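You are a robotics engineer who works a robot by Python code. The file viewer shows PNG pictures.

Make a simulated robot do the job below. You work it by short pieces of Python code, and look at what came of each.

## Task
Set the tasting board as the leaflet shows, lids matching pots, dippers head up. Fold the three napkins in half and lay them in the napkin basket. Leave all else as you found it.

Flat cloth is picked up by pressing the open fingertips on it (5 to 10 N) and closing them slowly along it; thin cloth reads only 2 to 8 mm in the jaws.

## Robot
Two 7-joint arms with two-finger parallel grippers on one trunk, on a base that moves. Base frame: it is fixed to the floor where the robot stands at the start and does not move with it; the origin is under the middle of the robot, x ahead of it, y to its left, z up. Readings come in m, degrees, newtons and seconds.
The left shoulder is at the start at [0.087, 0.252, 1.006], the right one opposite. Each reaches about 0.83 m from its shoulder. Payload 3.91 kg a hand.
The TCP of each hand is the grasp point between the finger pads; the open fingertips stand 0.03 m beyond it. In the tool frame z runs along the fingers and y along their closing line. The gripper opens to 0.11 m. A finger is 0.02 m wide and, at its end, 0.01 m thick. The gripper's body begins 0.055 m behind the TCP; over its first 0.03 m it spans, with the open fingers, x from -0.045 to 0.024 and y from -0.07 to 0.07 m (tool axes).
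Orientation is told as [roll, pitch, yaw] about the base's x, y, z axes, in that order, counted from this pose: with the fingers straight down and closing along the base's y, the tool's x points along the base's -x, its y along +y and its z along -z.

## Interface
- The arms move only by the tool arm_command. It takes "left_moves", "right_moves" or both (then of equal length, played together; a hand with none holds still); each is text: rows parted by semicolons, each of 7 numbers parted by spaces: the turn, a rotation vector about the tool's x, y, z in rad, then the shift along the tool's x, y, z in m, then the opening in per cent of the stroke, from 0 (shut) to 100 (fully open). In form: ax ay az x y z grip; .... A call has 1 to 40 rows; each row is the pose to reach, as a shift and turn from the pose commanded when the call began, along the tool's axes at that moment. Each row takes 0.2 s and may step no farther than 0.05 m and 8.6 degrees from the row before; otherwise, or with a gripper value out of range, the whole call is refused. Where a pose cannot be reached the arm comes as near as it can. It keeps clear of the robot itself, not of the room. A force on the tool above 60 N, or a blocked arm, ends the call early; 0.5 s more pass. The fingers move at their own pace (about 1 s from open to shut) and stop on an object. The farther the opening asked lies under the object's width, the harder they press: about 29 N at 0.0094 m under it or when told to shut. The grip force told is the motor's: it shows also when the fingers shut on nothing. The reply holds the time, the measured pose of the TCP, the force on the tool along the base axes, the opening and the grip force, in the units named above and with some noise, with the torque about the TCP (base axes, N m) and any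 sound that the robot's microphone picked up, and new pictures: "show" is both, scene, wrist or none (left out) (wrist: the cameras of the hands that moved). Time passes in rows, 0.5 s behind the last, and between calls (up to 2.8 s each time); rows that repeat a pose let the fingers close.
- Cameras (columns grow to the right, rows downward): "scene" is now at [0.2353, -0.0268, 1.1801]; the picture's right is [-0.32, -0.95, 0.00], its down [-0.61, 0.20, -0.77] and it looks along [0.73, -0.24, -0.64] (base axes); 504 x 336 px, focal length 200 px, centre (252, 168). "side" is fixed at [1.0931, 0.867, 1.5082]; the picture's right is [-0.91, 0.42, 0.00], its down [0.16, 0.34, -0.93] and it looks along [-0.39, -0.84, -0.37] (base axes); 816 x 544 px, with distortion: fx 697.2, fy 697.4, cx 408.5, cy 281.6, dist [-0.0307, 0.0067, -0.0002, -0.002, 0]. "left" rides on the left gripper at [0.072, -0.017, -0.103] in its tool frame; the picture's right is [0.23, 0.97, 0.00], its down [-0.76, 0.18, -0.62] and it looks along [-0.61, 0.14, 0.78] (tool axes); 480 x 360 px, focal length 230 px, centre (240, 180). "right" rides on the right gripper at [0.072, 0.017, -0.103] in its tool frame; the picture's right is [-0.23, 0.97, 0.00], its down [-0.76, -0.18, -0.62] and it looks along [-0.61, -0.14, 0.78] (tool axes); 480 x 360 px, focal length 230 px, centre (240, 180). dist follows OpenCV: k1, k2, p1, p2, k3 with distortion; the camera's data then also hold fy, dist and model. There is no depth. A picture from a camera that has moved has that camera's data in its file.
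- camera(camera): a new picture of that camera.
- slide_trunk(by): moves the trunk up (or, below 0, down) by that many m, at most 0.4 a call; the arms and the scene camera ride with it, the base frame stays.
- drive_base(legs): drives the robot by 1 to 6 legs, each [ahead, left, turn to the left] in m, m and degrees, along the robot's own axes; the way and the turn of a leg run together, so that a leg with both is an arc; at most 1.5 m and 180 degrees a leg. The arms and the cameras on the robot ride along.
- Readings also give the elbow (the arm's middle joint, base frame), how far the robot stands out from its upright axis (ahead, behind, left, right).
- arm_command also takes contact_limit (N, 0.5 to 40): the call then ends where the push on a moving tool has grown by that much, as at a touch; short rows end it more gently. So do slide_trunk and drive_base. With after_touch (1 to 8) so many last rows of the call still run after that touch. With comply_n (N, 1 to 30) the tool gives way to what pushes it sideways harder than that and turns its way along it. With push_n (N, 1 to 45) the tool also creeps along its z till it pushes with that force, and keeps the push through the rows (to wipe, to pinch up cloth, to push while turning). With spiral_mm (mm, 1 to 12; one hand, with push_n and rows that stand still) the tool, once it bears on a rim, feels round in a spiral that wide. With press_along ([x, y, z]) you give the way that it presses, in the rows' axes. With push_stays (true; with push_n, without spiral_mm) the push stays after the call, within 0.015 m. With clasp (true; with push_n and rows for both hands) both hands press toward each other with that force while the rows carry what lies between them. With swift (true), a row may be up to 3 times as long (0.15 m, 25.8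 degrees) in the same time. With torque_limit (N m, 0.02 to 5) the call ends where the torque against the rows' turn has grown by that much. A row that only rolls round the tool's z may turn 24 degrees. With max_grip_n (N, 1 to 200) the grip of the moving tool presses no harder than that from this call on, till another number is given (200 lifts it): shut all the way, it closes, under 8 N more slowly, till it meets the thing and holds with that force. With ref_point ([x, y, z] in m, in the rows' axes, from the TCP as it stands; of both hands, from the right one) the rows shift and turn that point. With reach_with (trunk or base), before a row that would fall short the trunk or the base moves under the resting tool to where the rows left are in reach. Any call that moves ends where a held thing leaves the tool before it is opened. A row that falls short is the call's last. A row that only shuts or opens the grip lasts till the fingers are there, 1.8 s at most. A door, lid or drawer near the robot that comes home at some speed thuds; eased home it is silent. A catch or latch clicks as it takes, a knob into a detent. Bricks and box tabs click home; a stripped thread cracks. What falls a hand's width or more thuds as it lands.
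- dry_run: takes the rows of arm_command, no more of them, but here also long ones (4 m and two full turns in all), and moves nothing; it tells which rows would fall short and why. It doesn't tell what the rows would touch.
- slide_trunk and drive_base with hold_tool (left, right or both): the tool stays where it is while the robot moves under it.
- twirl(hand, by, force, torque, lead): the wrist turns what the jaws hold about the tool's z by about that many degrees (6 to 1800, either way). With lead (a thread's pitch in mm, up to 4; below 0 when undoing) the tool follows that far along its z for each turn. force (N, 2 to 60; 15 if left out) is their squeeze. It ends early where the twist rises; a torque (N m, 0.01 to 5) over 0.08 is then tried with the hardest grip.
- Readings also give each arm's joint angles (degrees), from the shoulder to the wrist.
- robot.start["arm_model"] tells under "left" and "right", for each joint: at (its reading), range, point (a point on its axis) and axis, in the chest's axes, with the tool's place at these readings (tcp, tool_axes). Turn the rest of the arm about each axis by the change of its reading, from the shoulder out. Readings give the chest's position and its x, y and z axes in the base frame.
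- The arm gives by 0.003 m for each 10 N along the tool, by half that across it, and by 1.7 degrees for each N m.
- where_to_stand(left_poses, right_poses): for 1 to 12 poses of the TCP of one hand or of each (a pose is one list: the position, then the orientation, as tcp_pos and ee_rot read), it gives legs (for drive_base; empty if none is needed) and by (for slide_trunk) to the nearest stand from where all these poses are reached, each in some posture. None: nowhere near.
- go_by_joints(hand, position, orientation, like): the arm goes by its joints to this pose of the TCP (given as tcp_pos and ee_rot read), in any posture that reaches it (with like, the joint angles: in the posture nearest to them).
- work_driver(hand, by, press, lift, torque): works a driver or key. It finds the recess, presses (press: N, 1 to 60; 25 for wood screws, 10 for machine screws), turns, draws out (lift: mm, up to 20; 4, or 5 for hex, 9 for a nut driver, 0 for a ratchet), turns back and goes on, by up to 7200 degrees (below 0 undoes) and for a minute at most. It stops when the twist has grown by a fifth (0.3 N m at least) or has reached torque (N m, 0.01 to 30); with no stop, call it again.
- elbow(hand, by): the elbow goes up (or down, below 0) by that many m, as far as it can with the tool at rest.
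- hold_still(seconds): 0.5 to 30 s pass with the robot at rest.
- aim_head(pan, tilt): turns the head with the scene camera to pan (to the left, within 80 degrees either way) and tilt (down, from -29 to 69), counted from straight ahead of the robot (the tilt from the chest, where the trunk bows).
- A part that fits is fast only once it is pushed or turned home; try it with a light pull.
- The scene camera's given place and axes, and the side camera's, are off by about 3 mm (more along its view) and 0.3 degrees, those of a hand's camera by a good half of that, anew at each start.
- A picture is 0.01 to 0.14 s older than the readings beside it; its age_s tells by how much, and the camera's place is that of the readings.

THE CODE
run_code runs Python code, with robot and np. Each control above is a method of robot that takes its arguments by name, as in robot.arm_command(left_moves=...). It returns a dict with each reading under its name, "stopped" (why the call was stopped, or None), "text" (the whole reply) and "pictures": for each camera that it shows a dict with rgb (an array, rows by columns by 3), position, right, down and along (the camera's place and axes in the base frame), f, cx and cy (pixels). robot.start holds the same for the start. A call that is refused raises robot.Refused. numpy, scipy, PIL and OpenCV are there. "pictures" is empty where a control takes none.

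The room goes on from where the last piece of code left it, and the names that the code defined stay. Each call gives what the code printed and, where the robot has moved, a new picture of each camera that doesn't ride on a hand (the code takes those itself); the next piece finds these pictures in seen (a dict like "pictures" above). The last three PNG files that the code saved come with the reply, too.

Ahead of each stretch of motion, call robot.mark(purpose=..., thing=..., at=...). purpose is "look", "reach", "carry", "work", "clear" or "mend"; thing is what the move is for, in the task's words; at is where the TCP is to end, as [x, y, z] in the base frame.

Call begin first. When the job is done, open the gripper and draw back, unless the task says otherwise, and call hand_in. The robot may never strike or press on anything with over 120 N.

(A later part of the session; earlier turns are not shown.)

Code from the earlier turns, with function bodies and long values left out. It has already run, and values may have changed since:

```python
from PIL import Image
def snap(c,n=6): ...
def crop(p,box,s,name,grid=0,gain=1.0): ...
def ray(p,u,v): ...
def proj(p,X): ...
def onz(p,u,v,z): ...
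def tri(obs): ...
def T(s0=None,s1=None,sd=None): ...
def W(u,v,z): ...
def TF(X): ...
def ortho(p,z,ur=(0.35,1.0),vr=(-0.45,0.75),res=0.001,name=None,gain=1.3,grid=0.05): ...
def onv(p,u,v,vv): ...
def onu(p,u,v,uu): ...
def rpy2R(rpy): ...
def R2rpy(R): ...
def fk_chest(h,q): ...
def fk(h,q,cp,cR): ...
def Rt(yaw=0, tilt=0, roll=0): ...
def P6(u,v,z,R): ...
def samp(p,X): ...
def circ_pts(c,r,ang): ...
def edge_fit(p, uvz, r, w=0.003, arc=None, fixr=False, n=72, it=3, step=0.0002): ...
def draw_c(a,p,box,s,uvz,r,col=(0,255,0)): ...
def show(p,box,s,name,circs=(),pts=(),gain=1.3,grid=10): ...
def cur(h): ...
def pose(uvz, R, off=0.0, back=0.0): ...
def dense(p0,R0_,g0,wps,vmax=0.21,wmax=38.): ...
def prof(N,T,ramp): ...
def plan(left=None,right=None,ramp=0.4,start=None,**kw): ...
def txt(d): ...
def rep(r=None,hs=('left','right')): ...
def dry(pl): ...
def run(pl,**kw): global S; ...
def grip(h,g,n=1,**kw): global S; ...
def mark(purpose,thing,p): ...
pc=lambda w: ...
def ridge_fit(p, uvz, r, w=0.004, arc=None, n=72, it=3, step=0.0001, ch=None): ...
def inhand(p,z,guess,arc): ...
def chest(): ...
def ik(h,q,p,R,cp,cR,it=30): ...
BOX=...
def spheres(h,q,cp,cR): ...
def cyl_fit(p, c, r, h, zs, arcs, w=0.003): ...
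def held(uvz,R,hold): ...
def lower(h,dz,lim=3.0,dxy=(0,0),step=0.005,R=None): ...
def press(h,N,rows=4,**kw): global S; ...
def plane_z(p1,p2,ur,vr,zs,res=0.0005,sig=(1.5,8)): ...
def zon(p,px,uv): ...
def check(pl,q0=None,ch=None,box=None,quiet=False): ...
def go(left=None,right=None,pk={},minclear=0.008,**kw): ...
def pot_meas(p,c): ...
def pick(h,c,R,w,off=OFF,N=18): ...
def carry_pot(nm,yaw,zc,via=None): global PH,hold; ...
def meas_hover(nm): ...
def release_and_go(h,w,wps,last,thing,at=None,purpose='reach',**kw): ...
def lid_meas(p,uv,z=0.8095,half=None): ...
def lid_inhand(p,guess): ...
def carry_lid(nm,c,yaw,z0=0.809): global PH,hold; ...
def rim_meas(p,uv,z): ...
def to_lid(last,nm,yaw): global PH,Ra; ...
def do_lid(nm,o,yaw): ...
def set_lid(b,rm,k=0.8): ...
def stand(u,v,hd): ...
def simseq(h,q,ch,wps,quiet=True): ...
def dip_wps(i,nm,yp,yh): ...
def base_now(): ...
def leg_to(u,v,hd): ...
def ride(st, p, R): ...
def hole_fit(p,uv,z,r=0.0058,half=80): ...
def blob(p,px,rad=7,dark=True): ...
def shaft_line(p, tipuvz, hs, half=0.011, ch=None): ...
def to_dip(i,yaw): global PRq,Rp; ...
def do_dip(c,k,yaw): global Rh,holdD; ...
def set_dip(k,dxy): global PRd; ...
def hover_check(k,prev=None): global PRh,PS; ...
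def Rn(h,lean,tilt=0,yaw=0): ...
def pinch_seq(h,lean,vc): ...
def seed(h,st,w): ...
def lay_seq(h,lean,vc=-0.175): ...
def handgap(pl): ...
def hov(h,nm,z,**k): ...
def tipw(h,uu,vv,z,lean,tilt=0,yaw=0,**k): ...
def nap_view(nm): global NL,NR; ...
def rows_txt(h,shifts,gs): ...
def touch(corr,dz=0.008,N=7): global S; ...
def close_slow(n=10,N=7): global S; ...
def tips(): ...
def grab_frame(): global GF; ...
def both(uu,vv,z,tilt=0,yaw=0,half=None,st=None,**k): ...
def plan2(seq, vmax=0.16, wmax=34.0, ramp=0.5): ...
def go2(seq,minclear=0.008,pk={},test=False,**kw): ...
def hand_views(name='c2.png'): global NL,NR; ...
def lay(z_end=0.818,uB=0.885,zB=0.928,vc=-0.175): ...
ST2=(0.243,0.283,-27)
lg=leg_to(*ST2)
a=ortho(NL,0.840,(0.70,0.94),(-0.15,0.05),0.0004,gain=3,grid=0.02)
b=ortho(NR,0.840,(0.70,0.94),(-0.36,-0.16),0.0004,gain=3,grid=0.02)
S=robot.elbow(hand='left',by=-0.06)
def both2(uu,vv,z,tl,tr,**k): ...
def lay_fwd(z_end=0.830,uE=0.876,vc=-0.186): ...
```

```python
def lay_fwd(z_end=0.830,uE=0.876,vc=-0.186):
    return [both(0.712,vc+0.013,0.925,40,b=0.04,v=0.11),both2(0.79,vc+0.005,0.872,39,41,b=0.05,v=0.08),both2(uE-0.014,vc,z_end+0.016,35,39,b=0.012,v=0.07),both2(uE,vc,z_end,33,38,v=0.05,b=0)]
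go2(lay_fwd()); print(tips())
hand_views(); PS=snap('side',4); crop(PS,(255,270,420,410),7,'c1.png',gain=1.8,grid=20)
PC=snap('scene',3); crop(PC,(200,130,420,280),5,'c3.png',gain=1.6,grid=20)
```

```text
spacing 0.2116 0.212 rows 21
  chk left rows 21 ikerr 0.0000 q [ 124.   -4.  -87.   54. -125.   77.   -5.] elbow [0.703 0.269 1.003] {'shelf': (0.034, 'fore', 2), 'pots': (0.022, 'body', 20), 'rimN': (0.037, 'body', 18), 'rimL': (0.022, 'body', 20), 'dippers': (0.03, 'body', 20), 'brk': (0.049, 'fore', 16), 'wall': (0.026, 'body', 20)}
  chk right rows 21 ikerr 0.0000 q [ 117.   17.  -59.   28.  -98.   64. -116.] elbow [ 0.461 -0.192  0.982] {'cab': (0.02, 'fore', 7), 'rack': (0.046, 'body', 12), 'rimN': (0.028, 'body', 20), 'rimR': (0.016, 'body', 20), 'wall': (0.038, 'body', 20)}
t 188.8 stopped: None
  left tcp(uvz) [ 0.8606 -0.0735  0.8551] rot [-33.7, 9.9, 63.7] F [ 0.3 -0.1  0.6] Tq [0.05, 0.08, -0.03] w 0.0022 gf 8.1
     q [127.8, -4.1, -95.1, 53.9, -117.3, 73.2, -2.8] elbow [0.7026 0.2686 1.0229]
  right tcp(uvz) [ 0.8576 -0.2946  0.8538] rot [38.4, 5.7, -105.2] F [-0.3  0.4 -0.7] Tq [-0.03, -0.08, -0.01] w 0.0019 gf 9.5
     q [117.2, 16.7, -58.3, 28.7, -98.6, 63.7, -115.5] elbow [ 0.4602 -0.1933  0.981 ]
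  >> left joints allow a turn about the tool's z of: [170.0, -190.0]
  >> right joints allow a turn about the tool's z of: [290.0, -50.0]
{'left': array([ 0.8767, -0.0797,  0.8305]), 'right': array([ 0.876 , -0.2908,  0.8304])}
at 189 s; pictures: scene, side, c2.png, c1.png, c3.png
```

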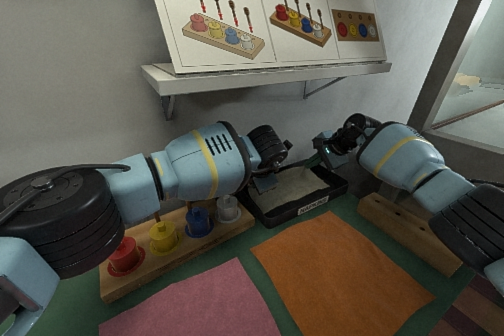

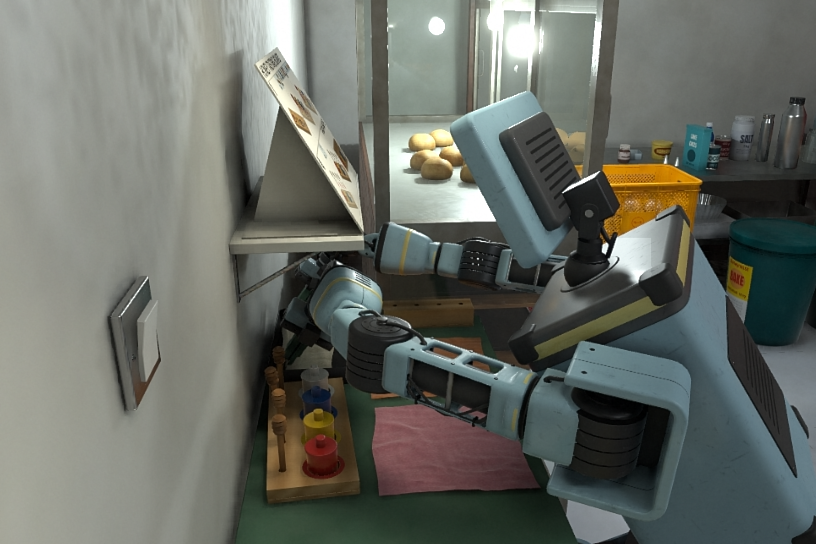

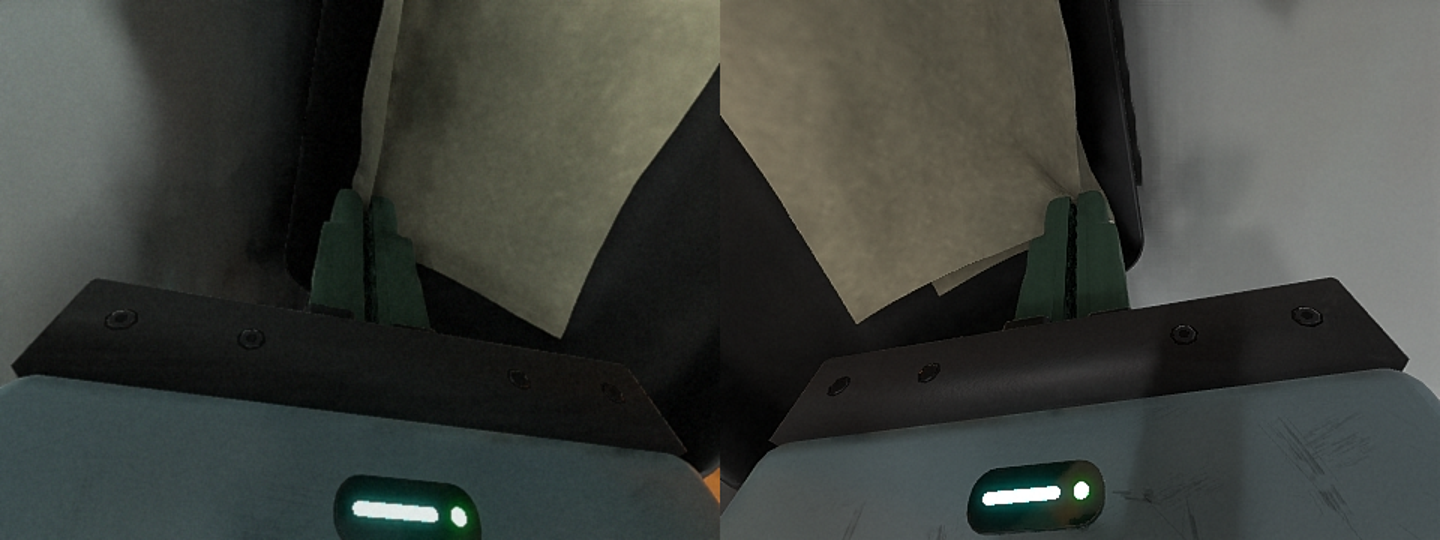

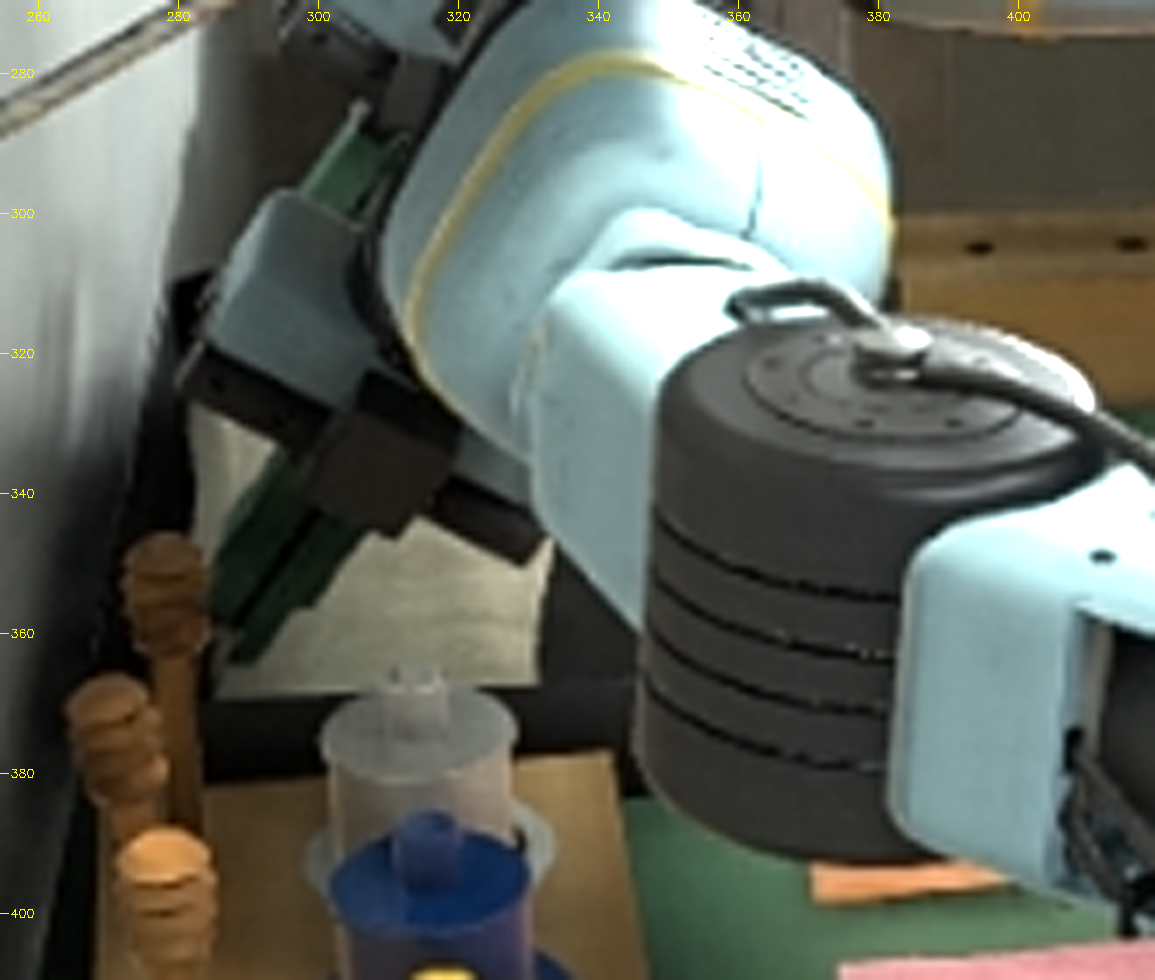

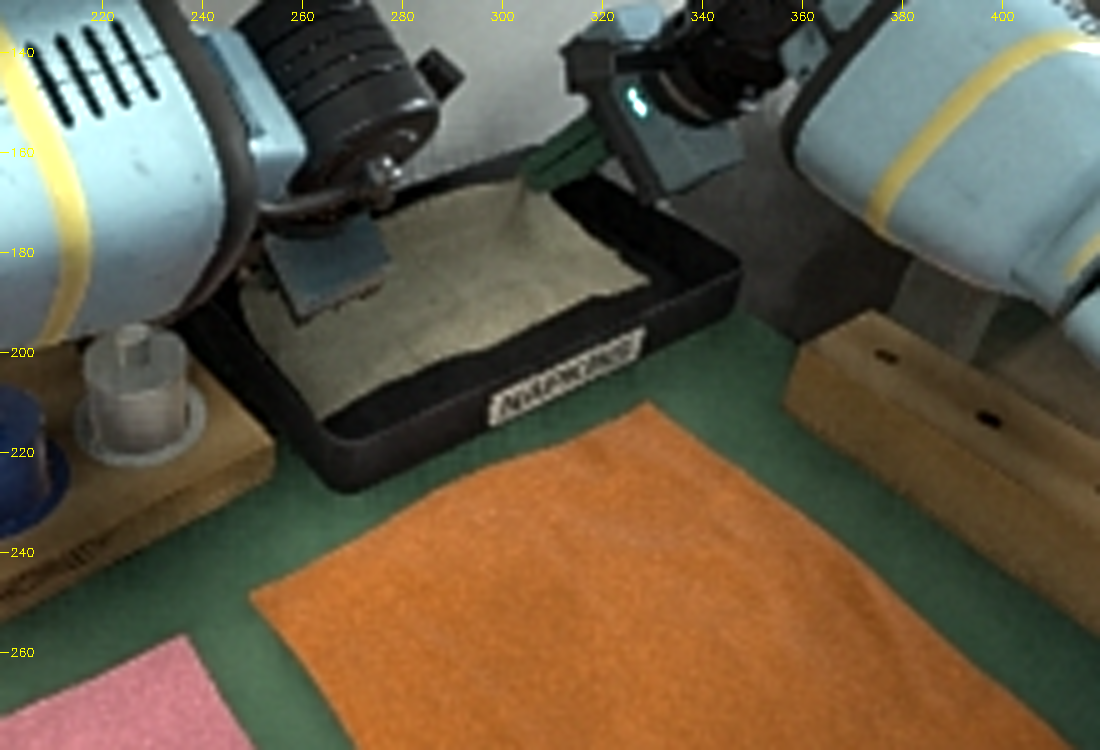

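```python
def basket_view(z=0.806,name='c1.png',gain=2.0):
    a=ortho(NL,z,(0.72,0.92),(-0.15,-0.01),0.00025,gain=gain,grid=0.02); b=ortho(NR,z,(0.72,0.92),(-0.35,-0.21),0.00025,gain=gain,grid=0.02)
    Image.fromarray(np.hstack([a,b[:a.shape[0]]])).save(name)
NL=snap('left',6);NR=snap('right',6); basket_view()
crop(NR,(60,90,320,230),6,'c2.png',gain=2.2); crop(NL,(180,90,440,240),6,'c3.png',gain=2.2)
```

```text
at 189 s; pictures: c1.png, c2.png, c3.png
```

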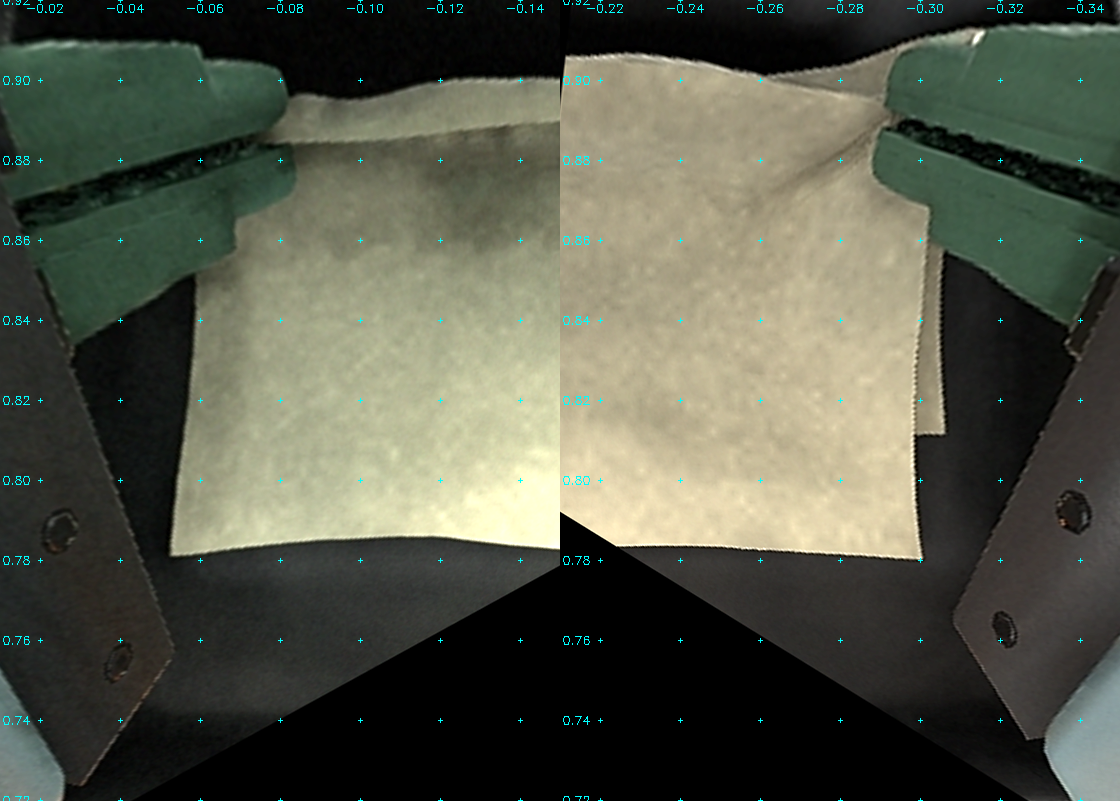

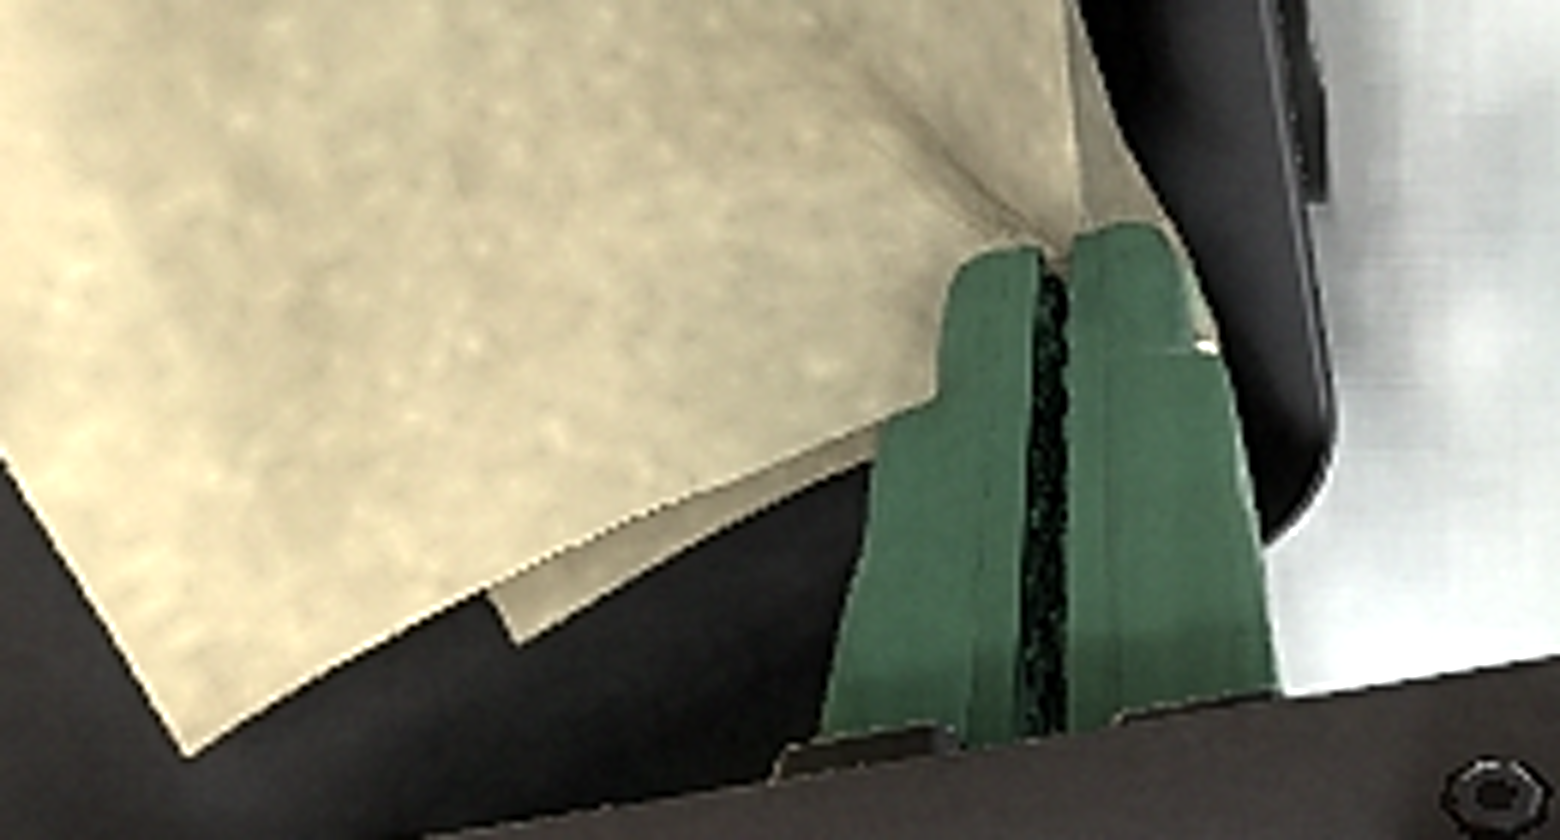

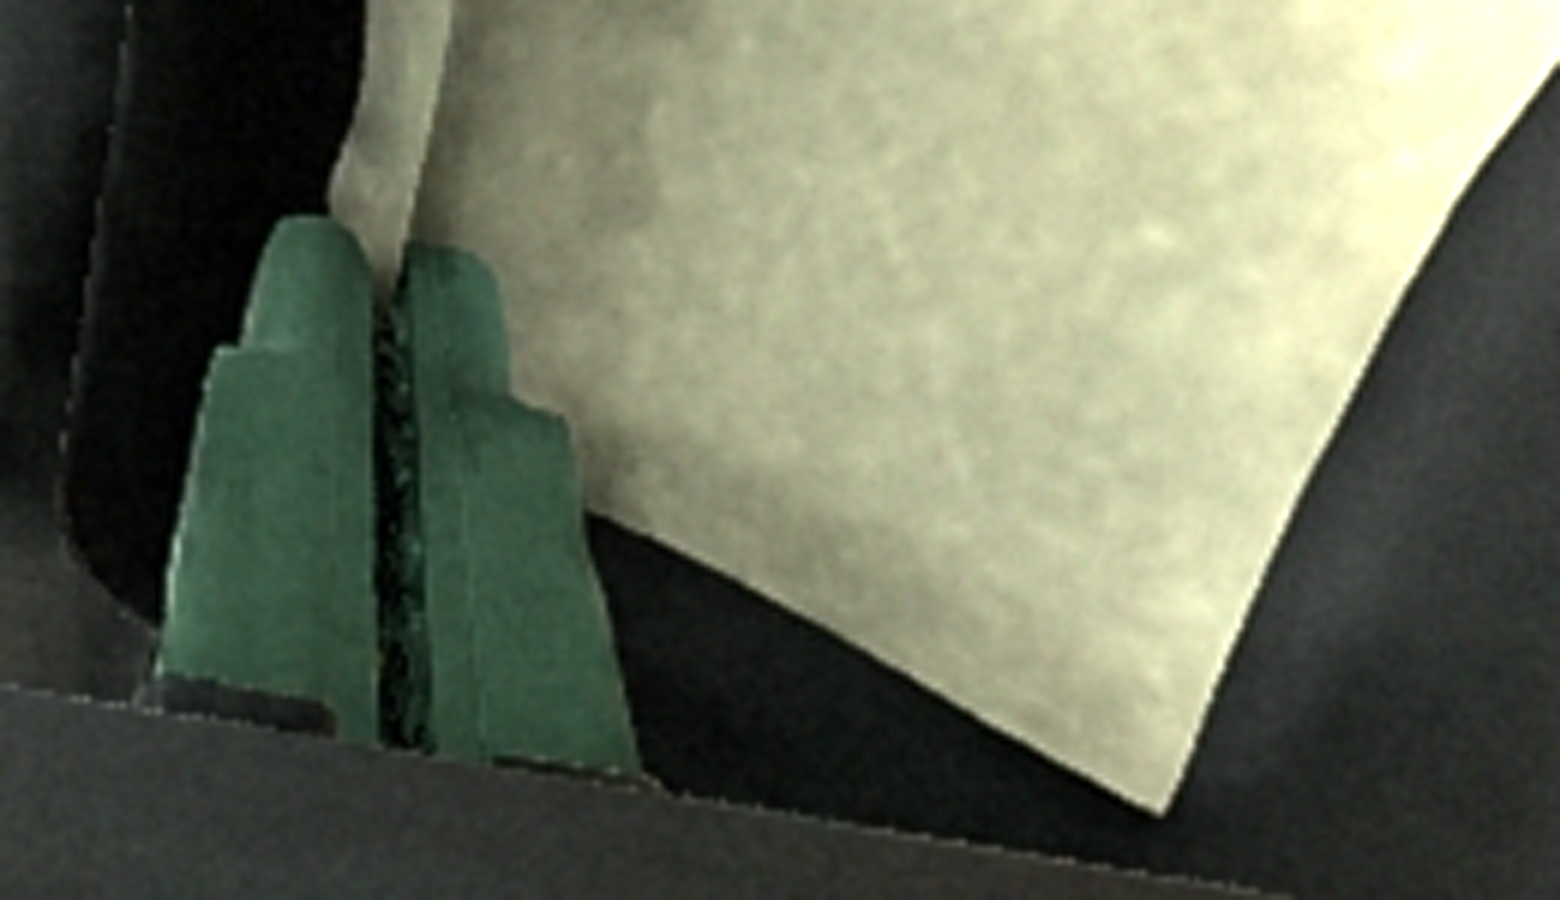

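```python
VC=-0.186
mark('mend','beige napkin',both(0.77,VC,0.815,25)[1]['p'])
seq=[both2(0.880,VC,0.875,48,50,b=0.03,v=0.09),both(0.886,VC,0.932,58,v=0.07,b=0)]
pl=go2(seq,test=True)
```

```text
spacing 0.2111 0.2116 rows 10
  chk left rows 10 ikerr 0.0000 q [ 137.   -4. -103.   66. -133.   78.    8.] elbow [0.698 0.273 1.074] {'brk': (0.022, 'fore', 9), 'wall': (0.027, 'body', 0), 'dippers': (0.03, 'body', 0), 'pots': (0.022, 'body', 0), 'rimN': (0.038, 'body', 0), 'rimL': (0.024, 'body', 0), 'shelf': (0.024, 'fore', 9)}
  chk right rows 10 ikerr 0.0001 q [ 114.   27.  -53.   52.  -98.   53. -109.] elbow [ 0.414 -0.237  0.969] {'cab': (0.019, 'wrist', 6), 'rimN': (0.029, 'body', 0), 'rimR': (0.017, 'body', 0), 'wall': (0.04, 'body', 0), 'brk': (0.024, 'body', 9), 'shelf': (0.05, 'wrist', 9)}
every row is in reach
at 189 s; pictures: scene, side
```

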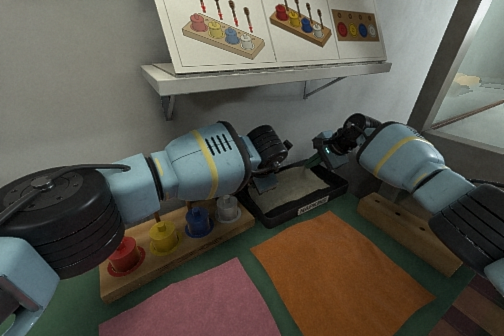

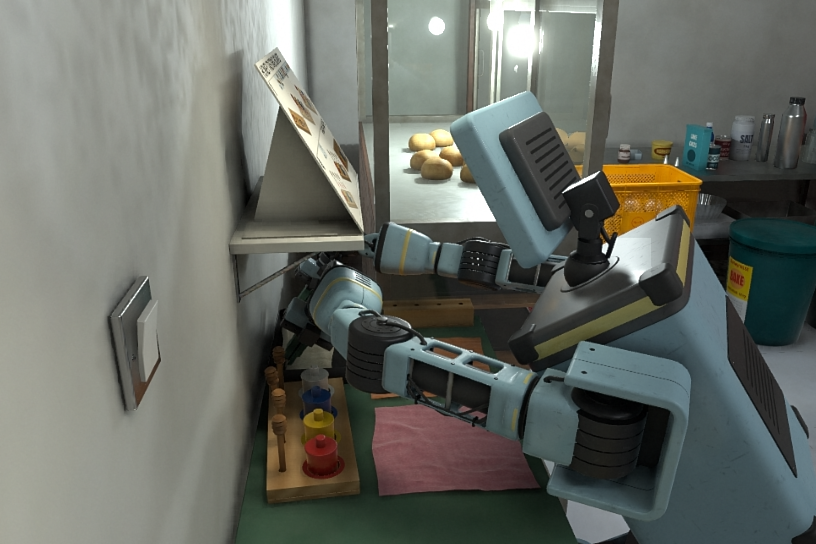

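```python
run(pl); print(tips())
hand_views(); PS=snap('side',4); crop(PS,(240,240,420,410),6,'c1.png',gain=1.8,grid=20)
PC=snap('scene',3); crop(PC,(200,100,420,250),5,'c3.png',gain=1.6,grid=20)
```

```text
t 191.2 stopped: None
  left tcp(uvz) [ 0.8615 -0.0739  0.9479] rot [-58.6, 6.6, 60.1] F [ 0.2 -0.2 -0.1] Tq [0.04, 0.03, -0.03] w 0.0022 gf 8.4
     q [137.3, -3.9, -102.3, 65.6, -133.0, 78.2, 8.3] elbow [0.6987 0.2736 1.0729]
  right tcp(uvz) [ 0.8608 -0.295   0.9476] rot [58.2, 3.5, -103.8] F [ 0.   0.  -0.7] Tq [0.02, -0.1, 0.04] w 0.0019 gf 9.2
     q [114.1, 27.5, -53.3, 51.9, -98.3, 52.4, -108.4] elbow [ 0.4133 -0.2376  0.9691]
  >> left joints allow a turn about the tool's z of: [190.0, -180.0]
  >> right joints allow a turn about the tool's z of: [280.0, -60.0]
{'left': array([ 0.8864, -0.0802,  0.9324]), 'right': array([ 0.8861, -0.2914,  0.9318])}
at 192 s; pictures: scene, side, c2.png, c1.png, c3.png
```

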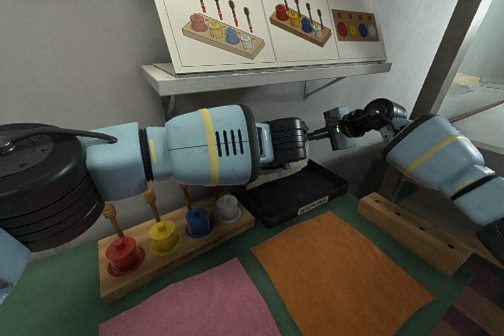

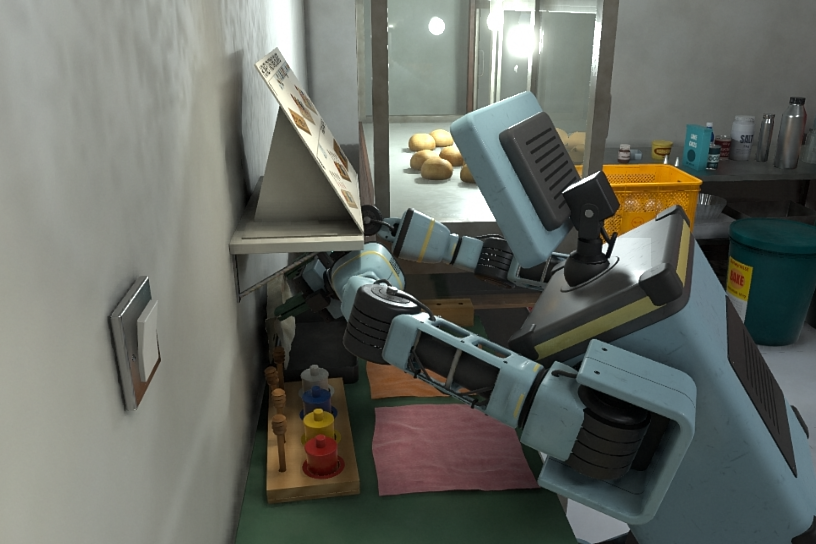

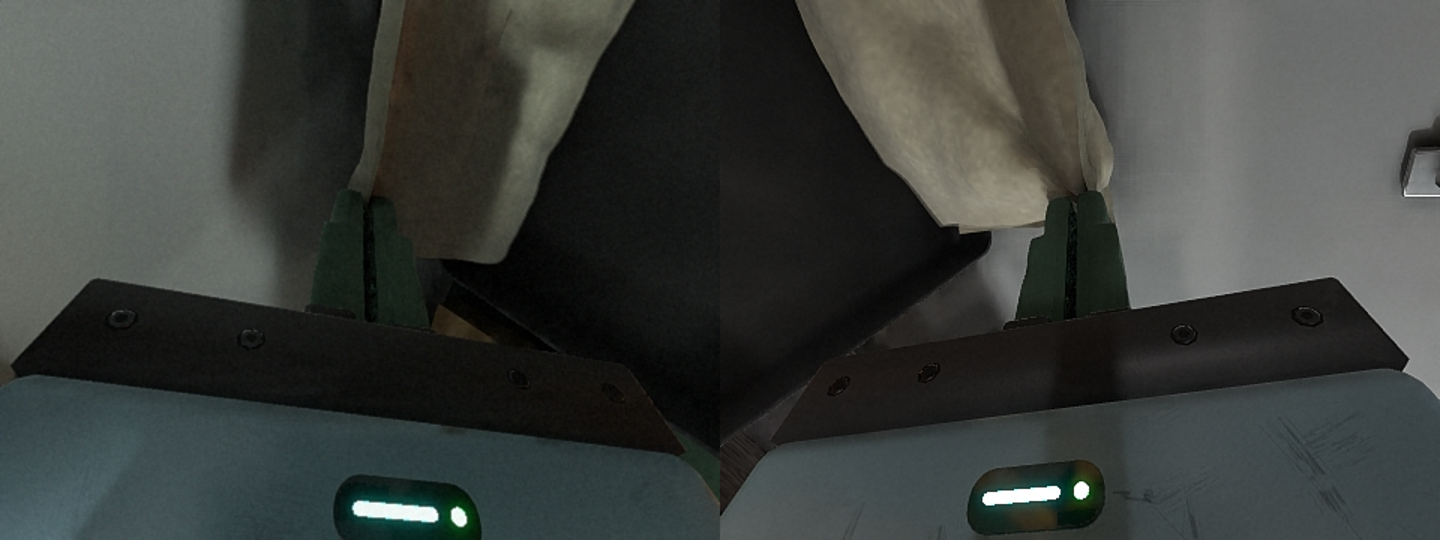

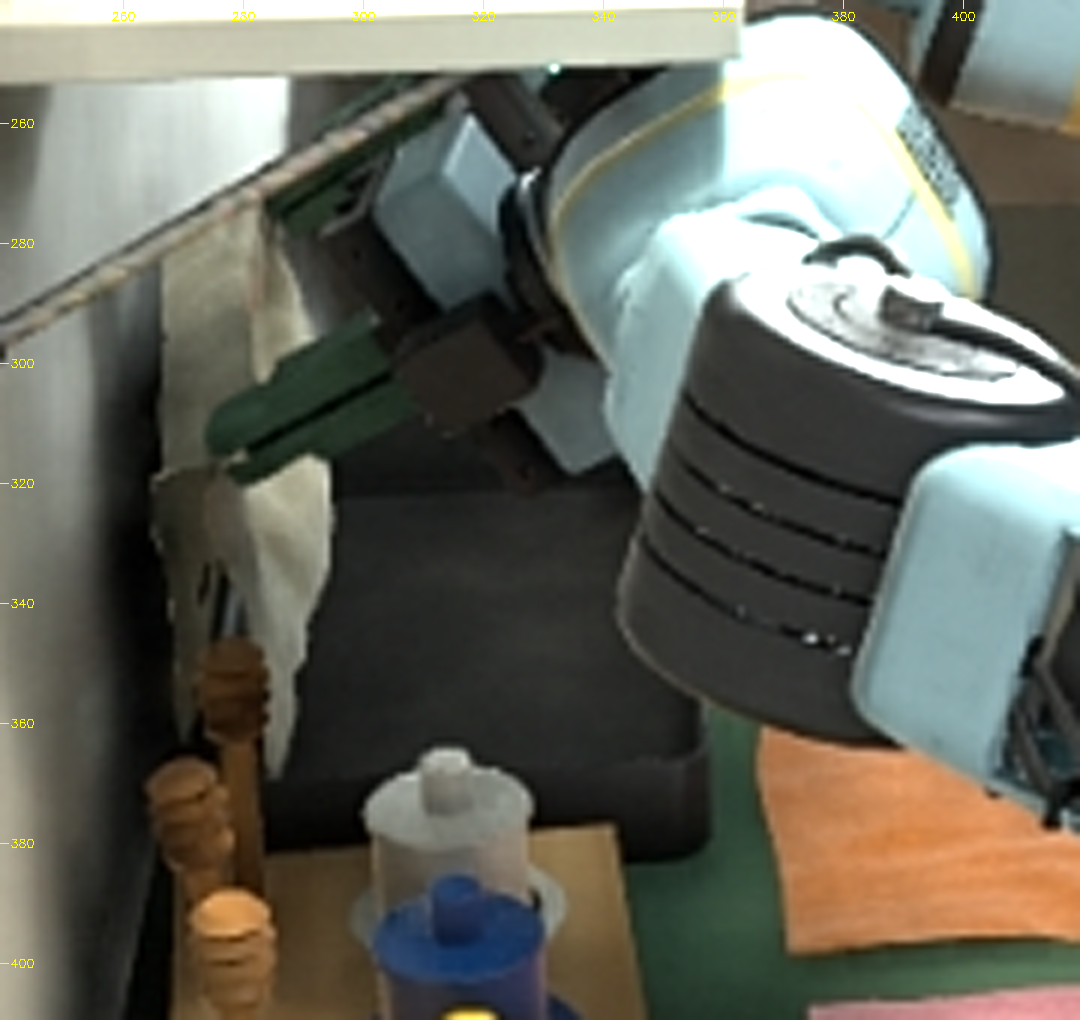

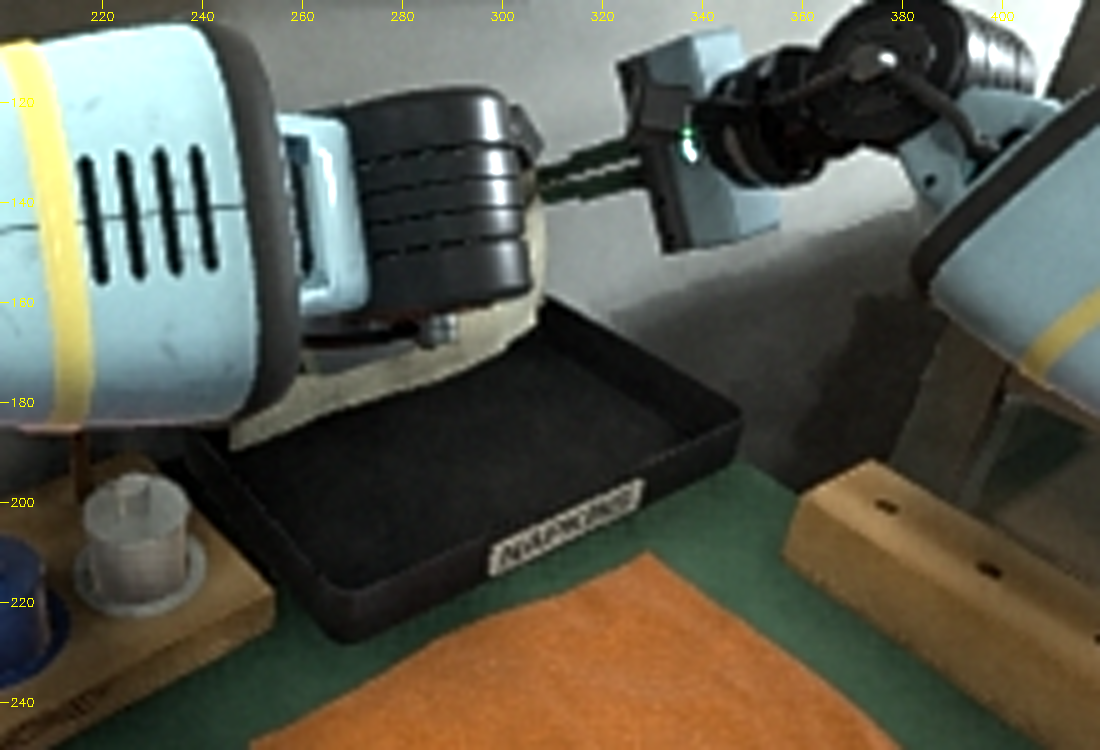

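```python
def lay_back(dz=0.0,uE=0.771):
    return [both(0.873,VC,0.903+dz,53,b=0.02,v=0.07),both(0.800,VC,0.838+dz,30,b=0.02,v=0.07),both(uE,VC,0.816+dz,15,v=0.05,b=0)]
go2(lay_back(),pk=dict(wmax=26.)); print(tips())
NL=snap('left',4);NR=snap('right',4); basket_view()
Image.fromarray(np.hstack([NL['rgb'],NR['rgb']])).resize((1440,540)).save('c2.png')
PC=snap('scene',3); crop(PC,(200,120,420,270),5,'c3.png',gain=1.6,grid=20)
```

```text
spacing 0.2112 0.2116 rows 16
  chk left rows 16 ikerr 0.0001 q [ 126.   -3.  -88.   64. -106.   81.    3.] elbow [0.707 0.274 1.013] {'shelf': (0.025, 'fore', 0), 'brk': (0.023, 'fore', 0), 'pots': (0.034, 'body', 14), 'rimN': (0.042, 'body', 9), 'rimL': (0.042, 'body', 9), 'dippers': (0.042, 'body', 15)}
  chk right rows 16 ikerr 0.0000 q [ 118.   27.  -66.   46.  -99.   87. -101.] elbow [ 0.421 -0.233  0.983] {'cab': (0.019, 'wrist', 12), 'brk': (0.026, 'body', 0), 'rimN': (0.046, 'body', 9), 'rimR': (0.046, 'body', 9), 'rack': (0.035, 'body', 15)}
t 195.3 stopped: None
  left tcp(uvz) [ 0.7631 -0.0731  0.8432] rot [-15.3, 11.5, 67.2] F [ 0.  -0.7  0.5] Tq [0.04, 0.01, -0.01] w 0.0022 gf 8.5
     q [125.2, -2.9, -87.6, 64.1, -106.7, 81.3, 3.5] elbow [0.707  0.2745 1.0121]
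  right tcp(uvz) [ 0.7632 -0.2951  0.8455] rot [14.9, 6.8, -107.9] F [ 0.   0.5 -0.2] Tq [0.02, -0.03, 0.01] w 0.0019 gf 8.6
     q [118.2, 26.5, -66.4, 45.6, -99.3, 86.8, -101.4] elbow [ 0.4219 -0.2325  0.9838]
  >> left joints allow a turn about the tool's z of: [170.0, -190.0]
  >> right joints allow a turn about the tool's z of: [270.0, -70.0]
{'left': array([ 0.7707, -0.0793,  0.8148]), 'right': array([ 0.7708, -0.2914,  0.8167])}
at 195 s; pictures: scene, side, c1.png, c2.png, c3.png
```

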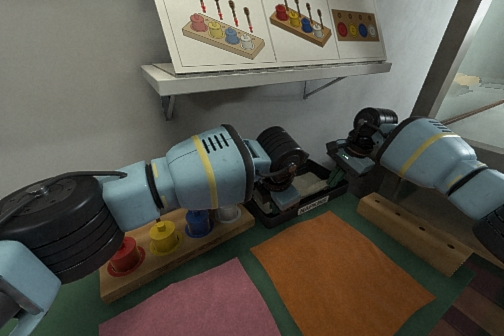

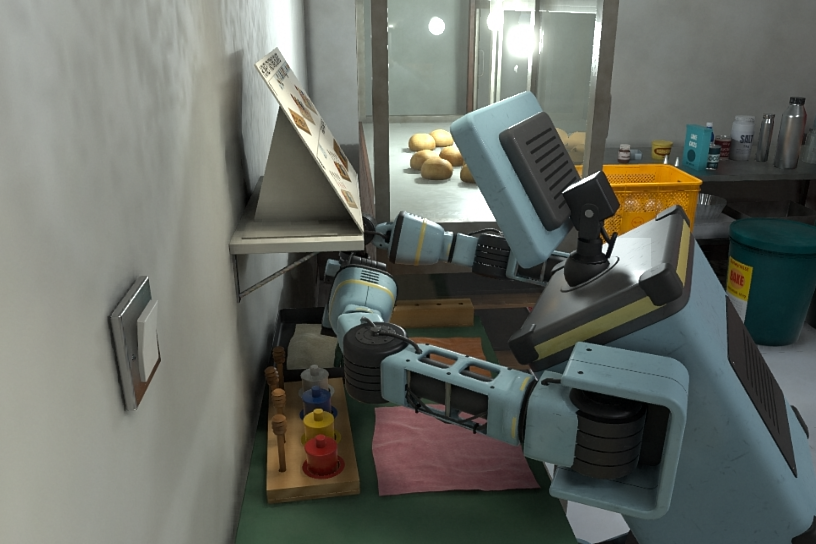

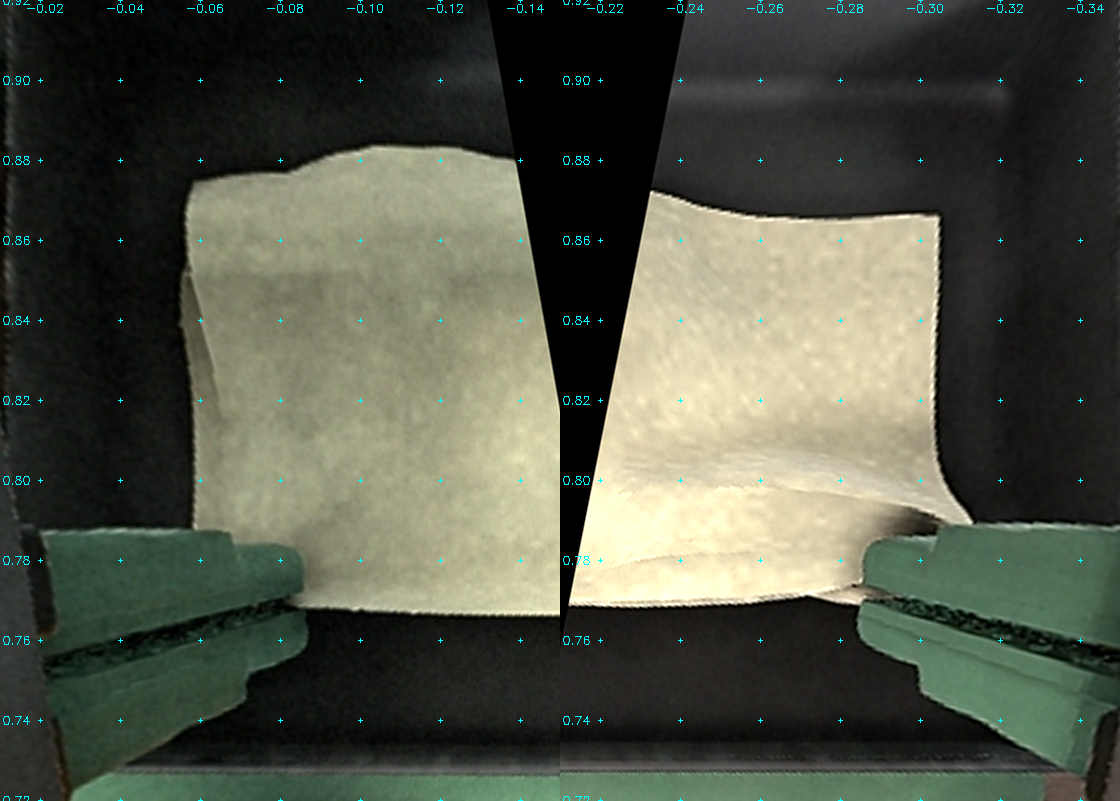

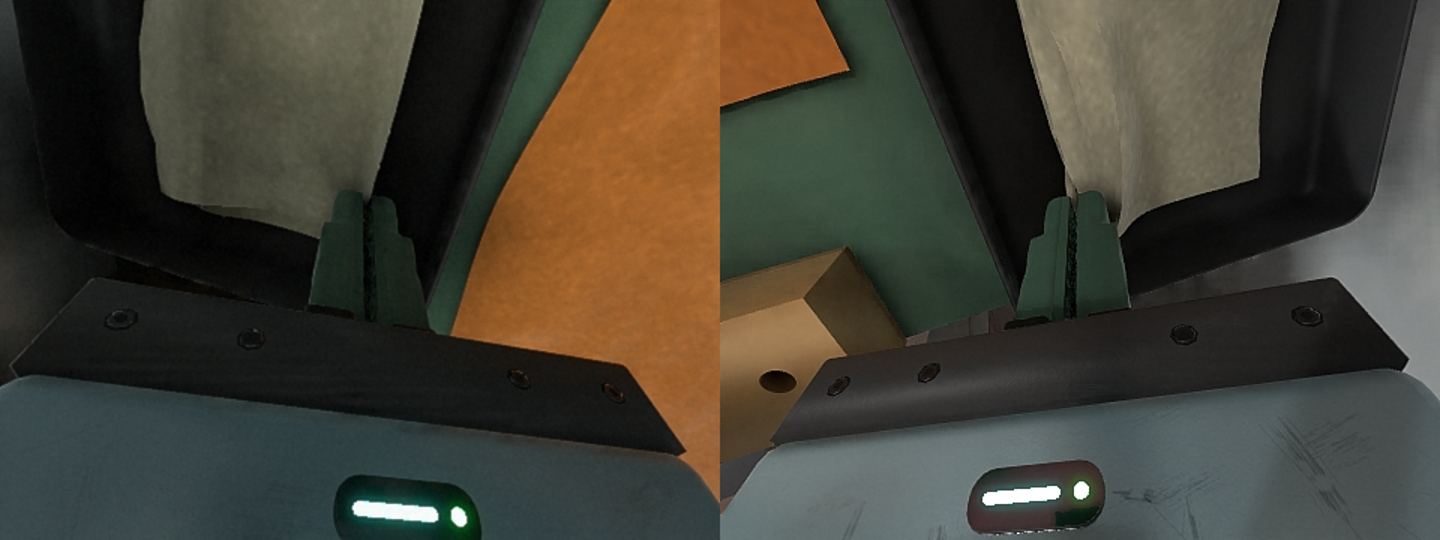

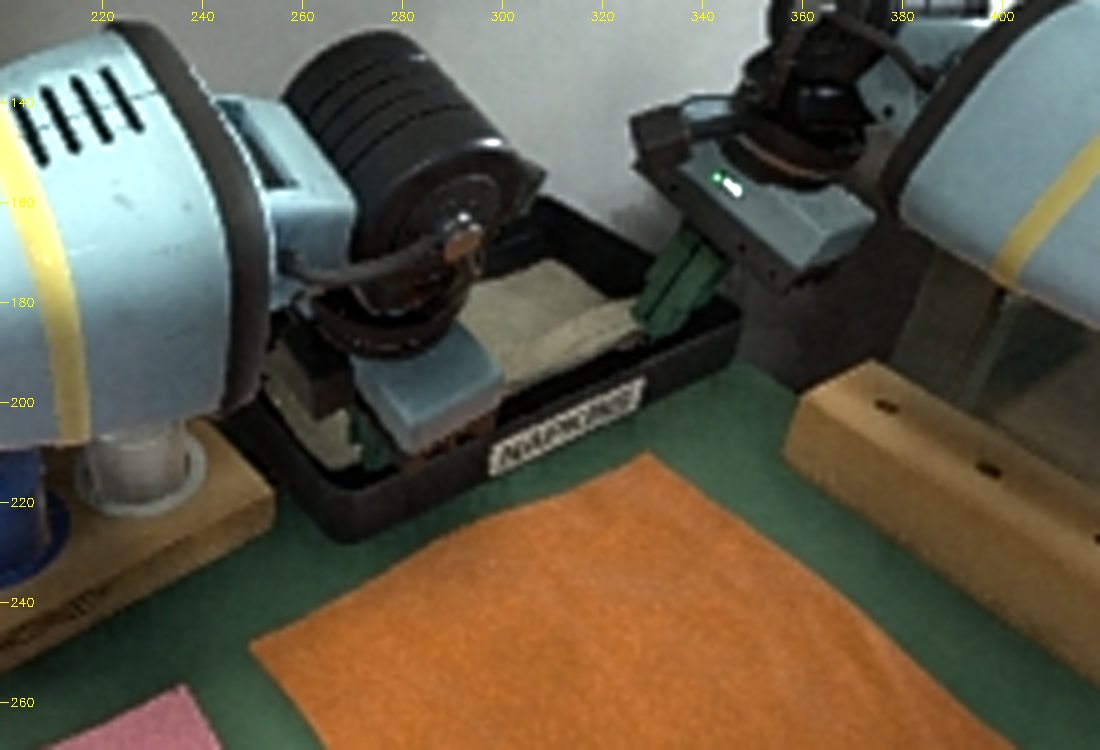

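```python
import inspect
print(tips())
```

```text
{'left': array([ 0.7707, -0.0793,  0.8148]), 'right': array([ 0.7708, -0.2914,  0.8167])}
at 195 s; pictures: none, as the robot has not moved
```

```python
hand_views('c2.png'); basket_view(0.808,'c1.png',gain=1.8)
SC=snap('scene',4); Image.fromarray(SC['rgb']).resize((1512,1008),Image.LANCZOS).save('c3.png'); rep()
```

```text
t 195.3 stopped: None
  left tcp(uvz) [ 0.7631 -0.0731  0.8432] rot [-15.3, 11.5, 67.2] F [ 0.  -0.7  0.5] Tq [0.04, 0.01, -0.01] w 0.0022 gf 8.5
     q [125.2, -2.9, -87.6, 64.1, -106.7, 81.3, 3.5] elbow [0.707  0.2745 1.0121]
  right tcp(uvz) [ 0.7632 -0.2951  0.8455] rot [14.9, 6.8, -107.9] F [ 0.   0.5 -0.2] Tq [0.02, -0.03, 0.01] w 0.0019 gf 8.6
     q [118.2, 26.5, -66.4, 45.6, -99.3, 86.8, -101.4] elbow [ 0.4219 -0.2325  0.9838]
  >> left joints allow a turn about the tool's z of: [170.0, -190.0]
  >> right joints allow a turn about the tool's z of: [270.0, -70.0]
at 195 s; pictures: c2.png, c1.png, c3.png
```

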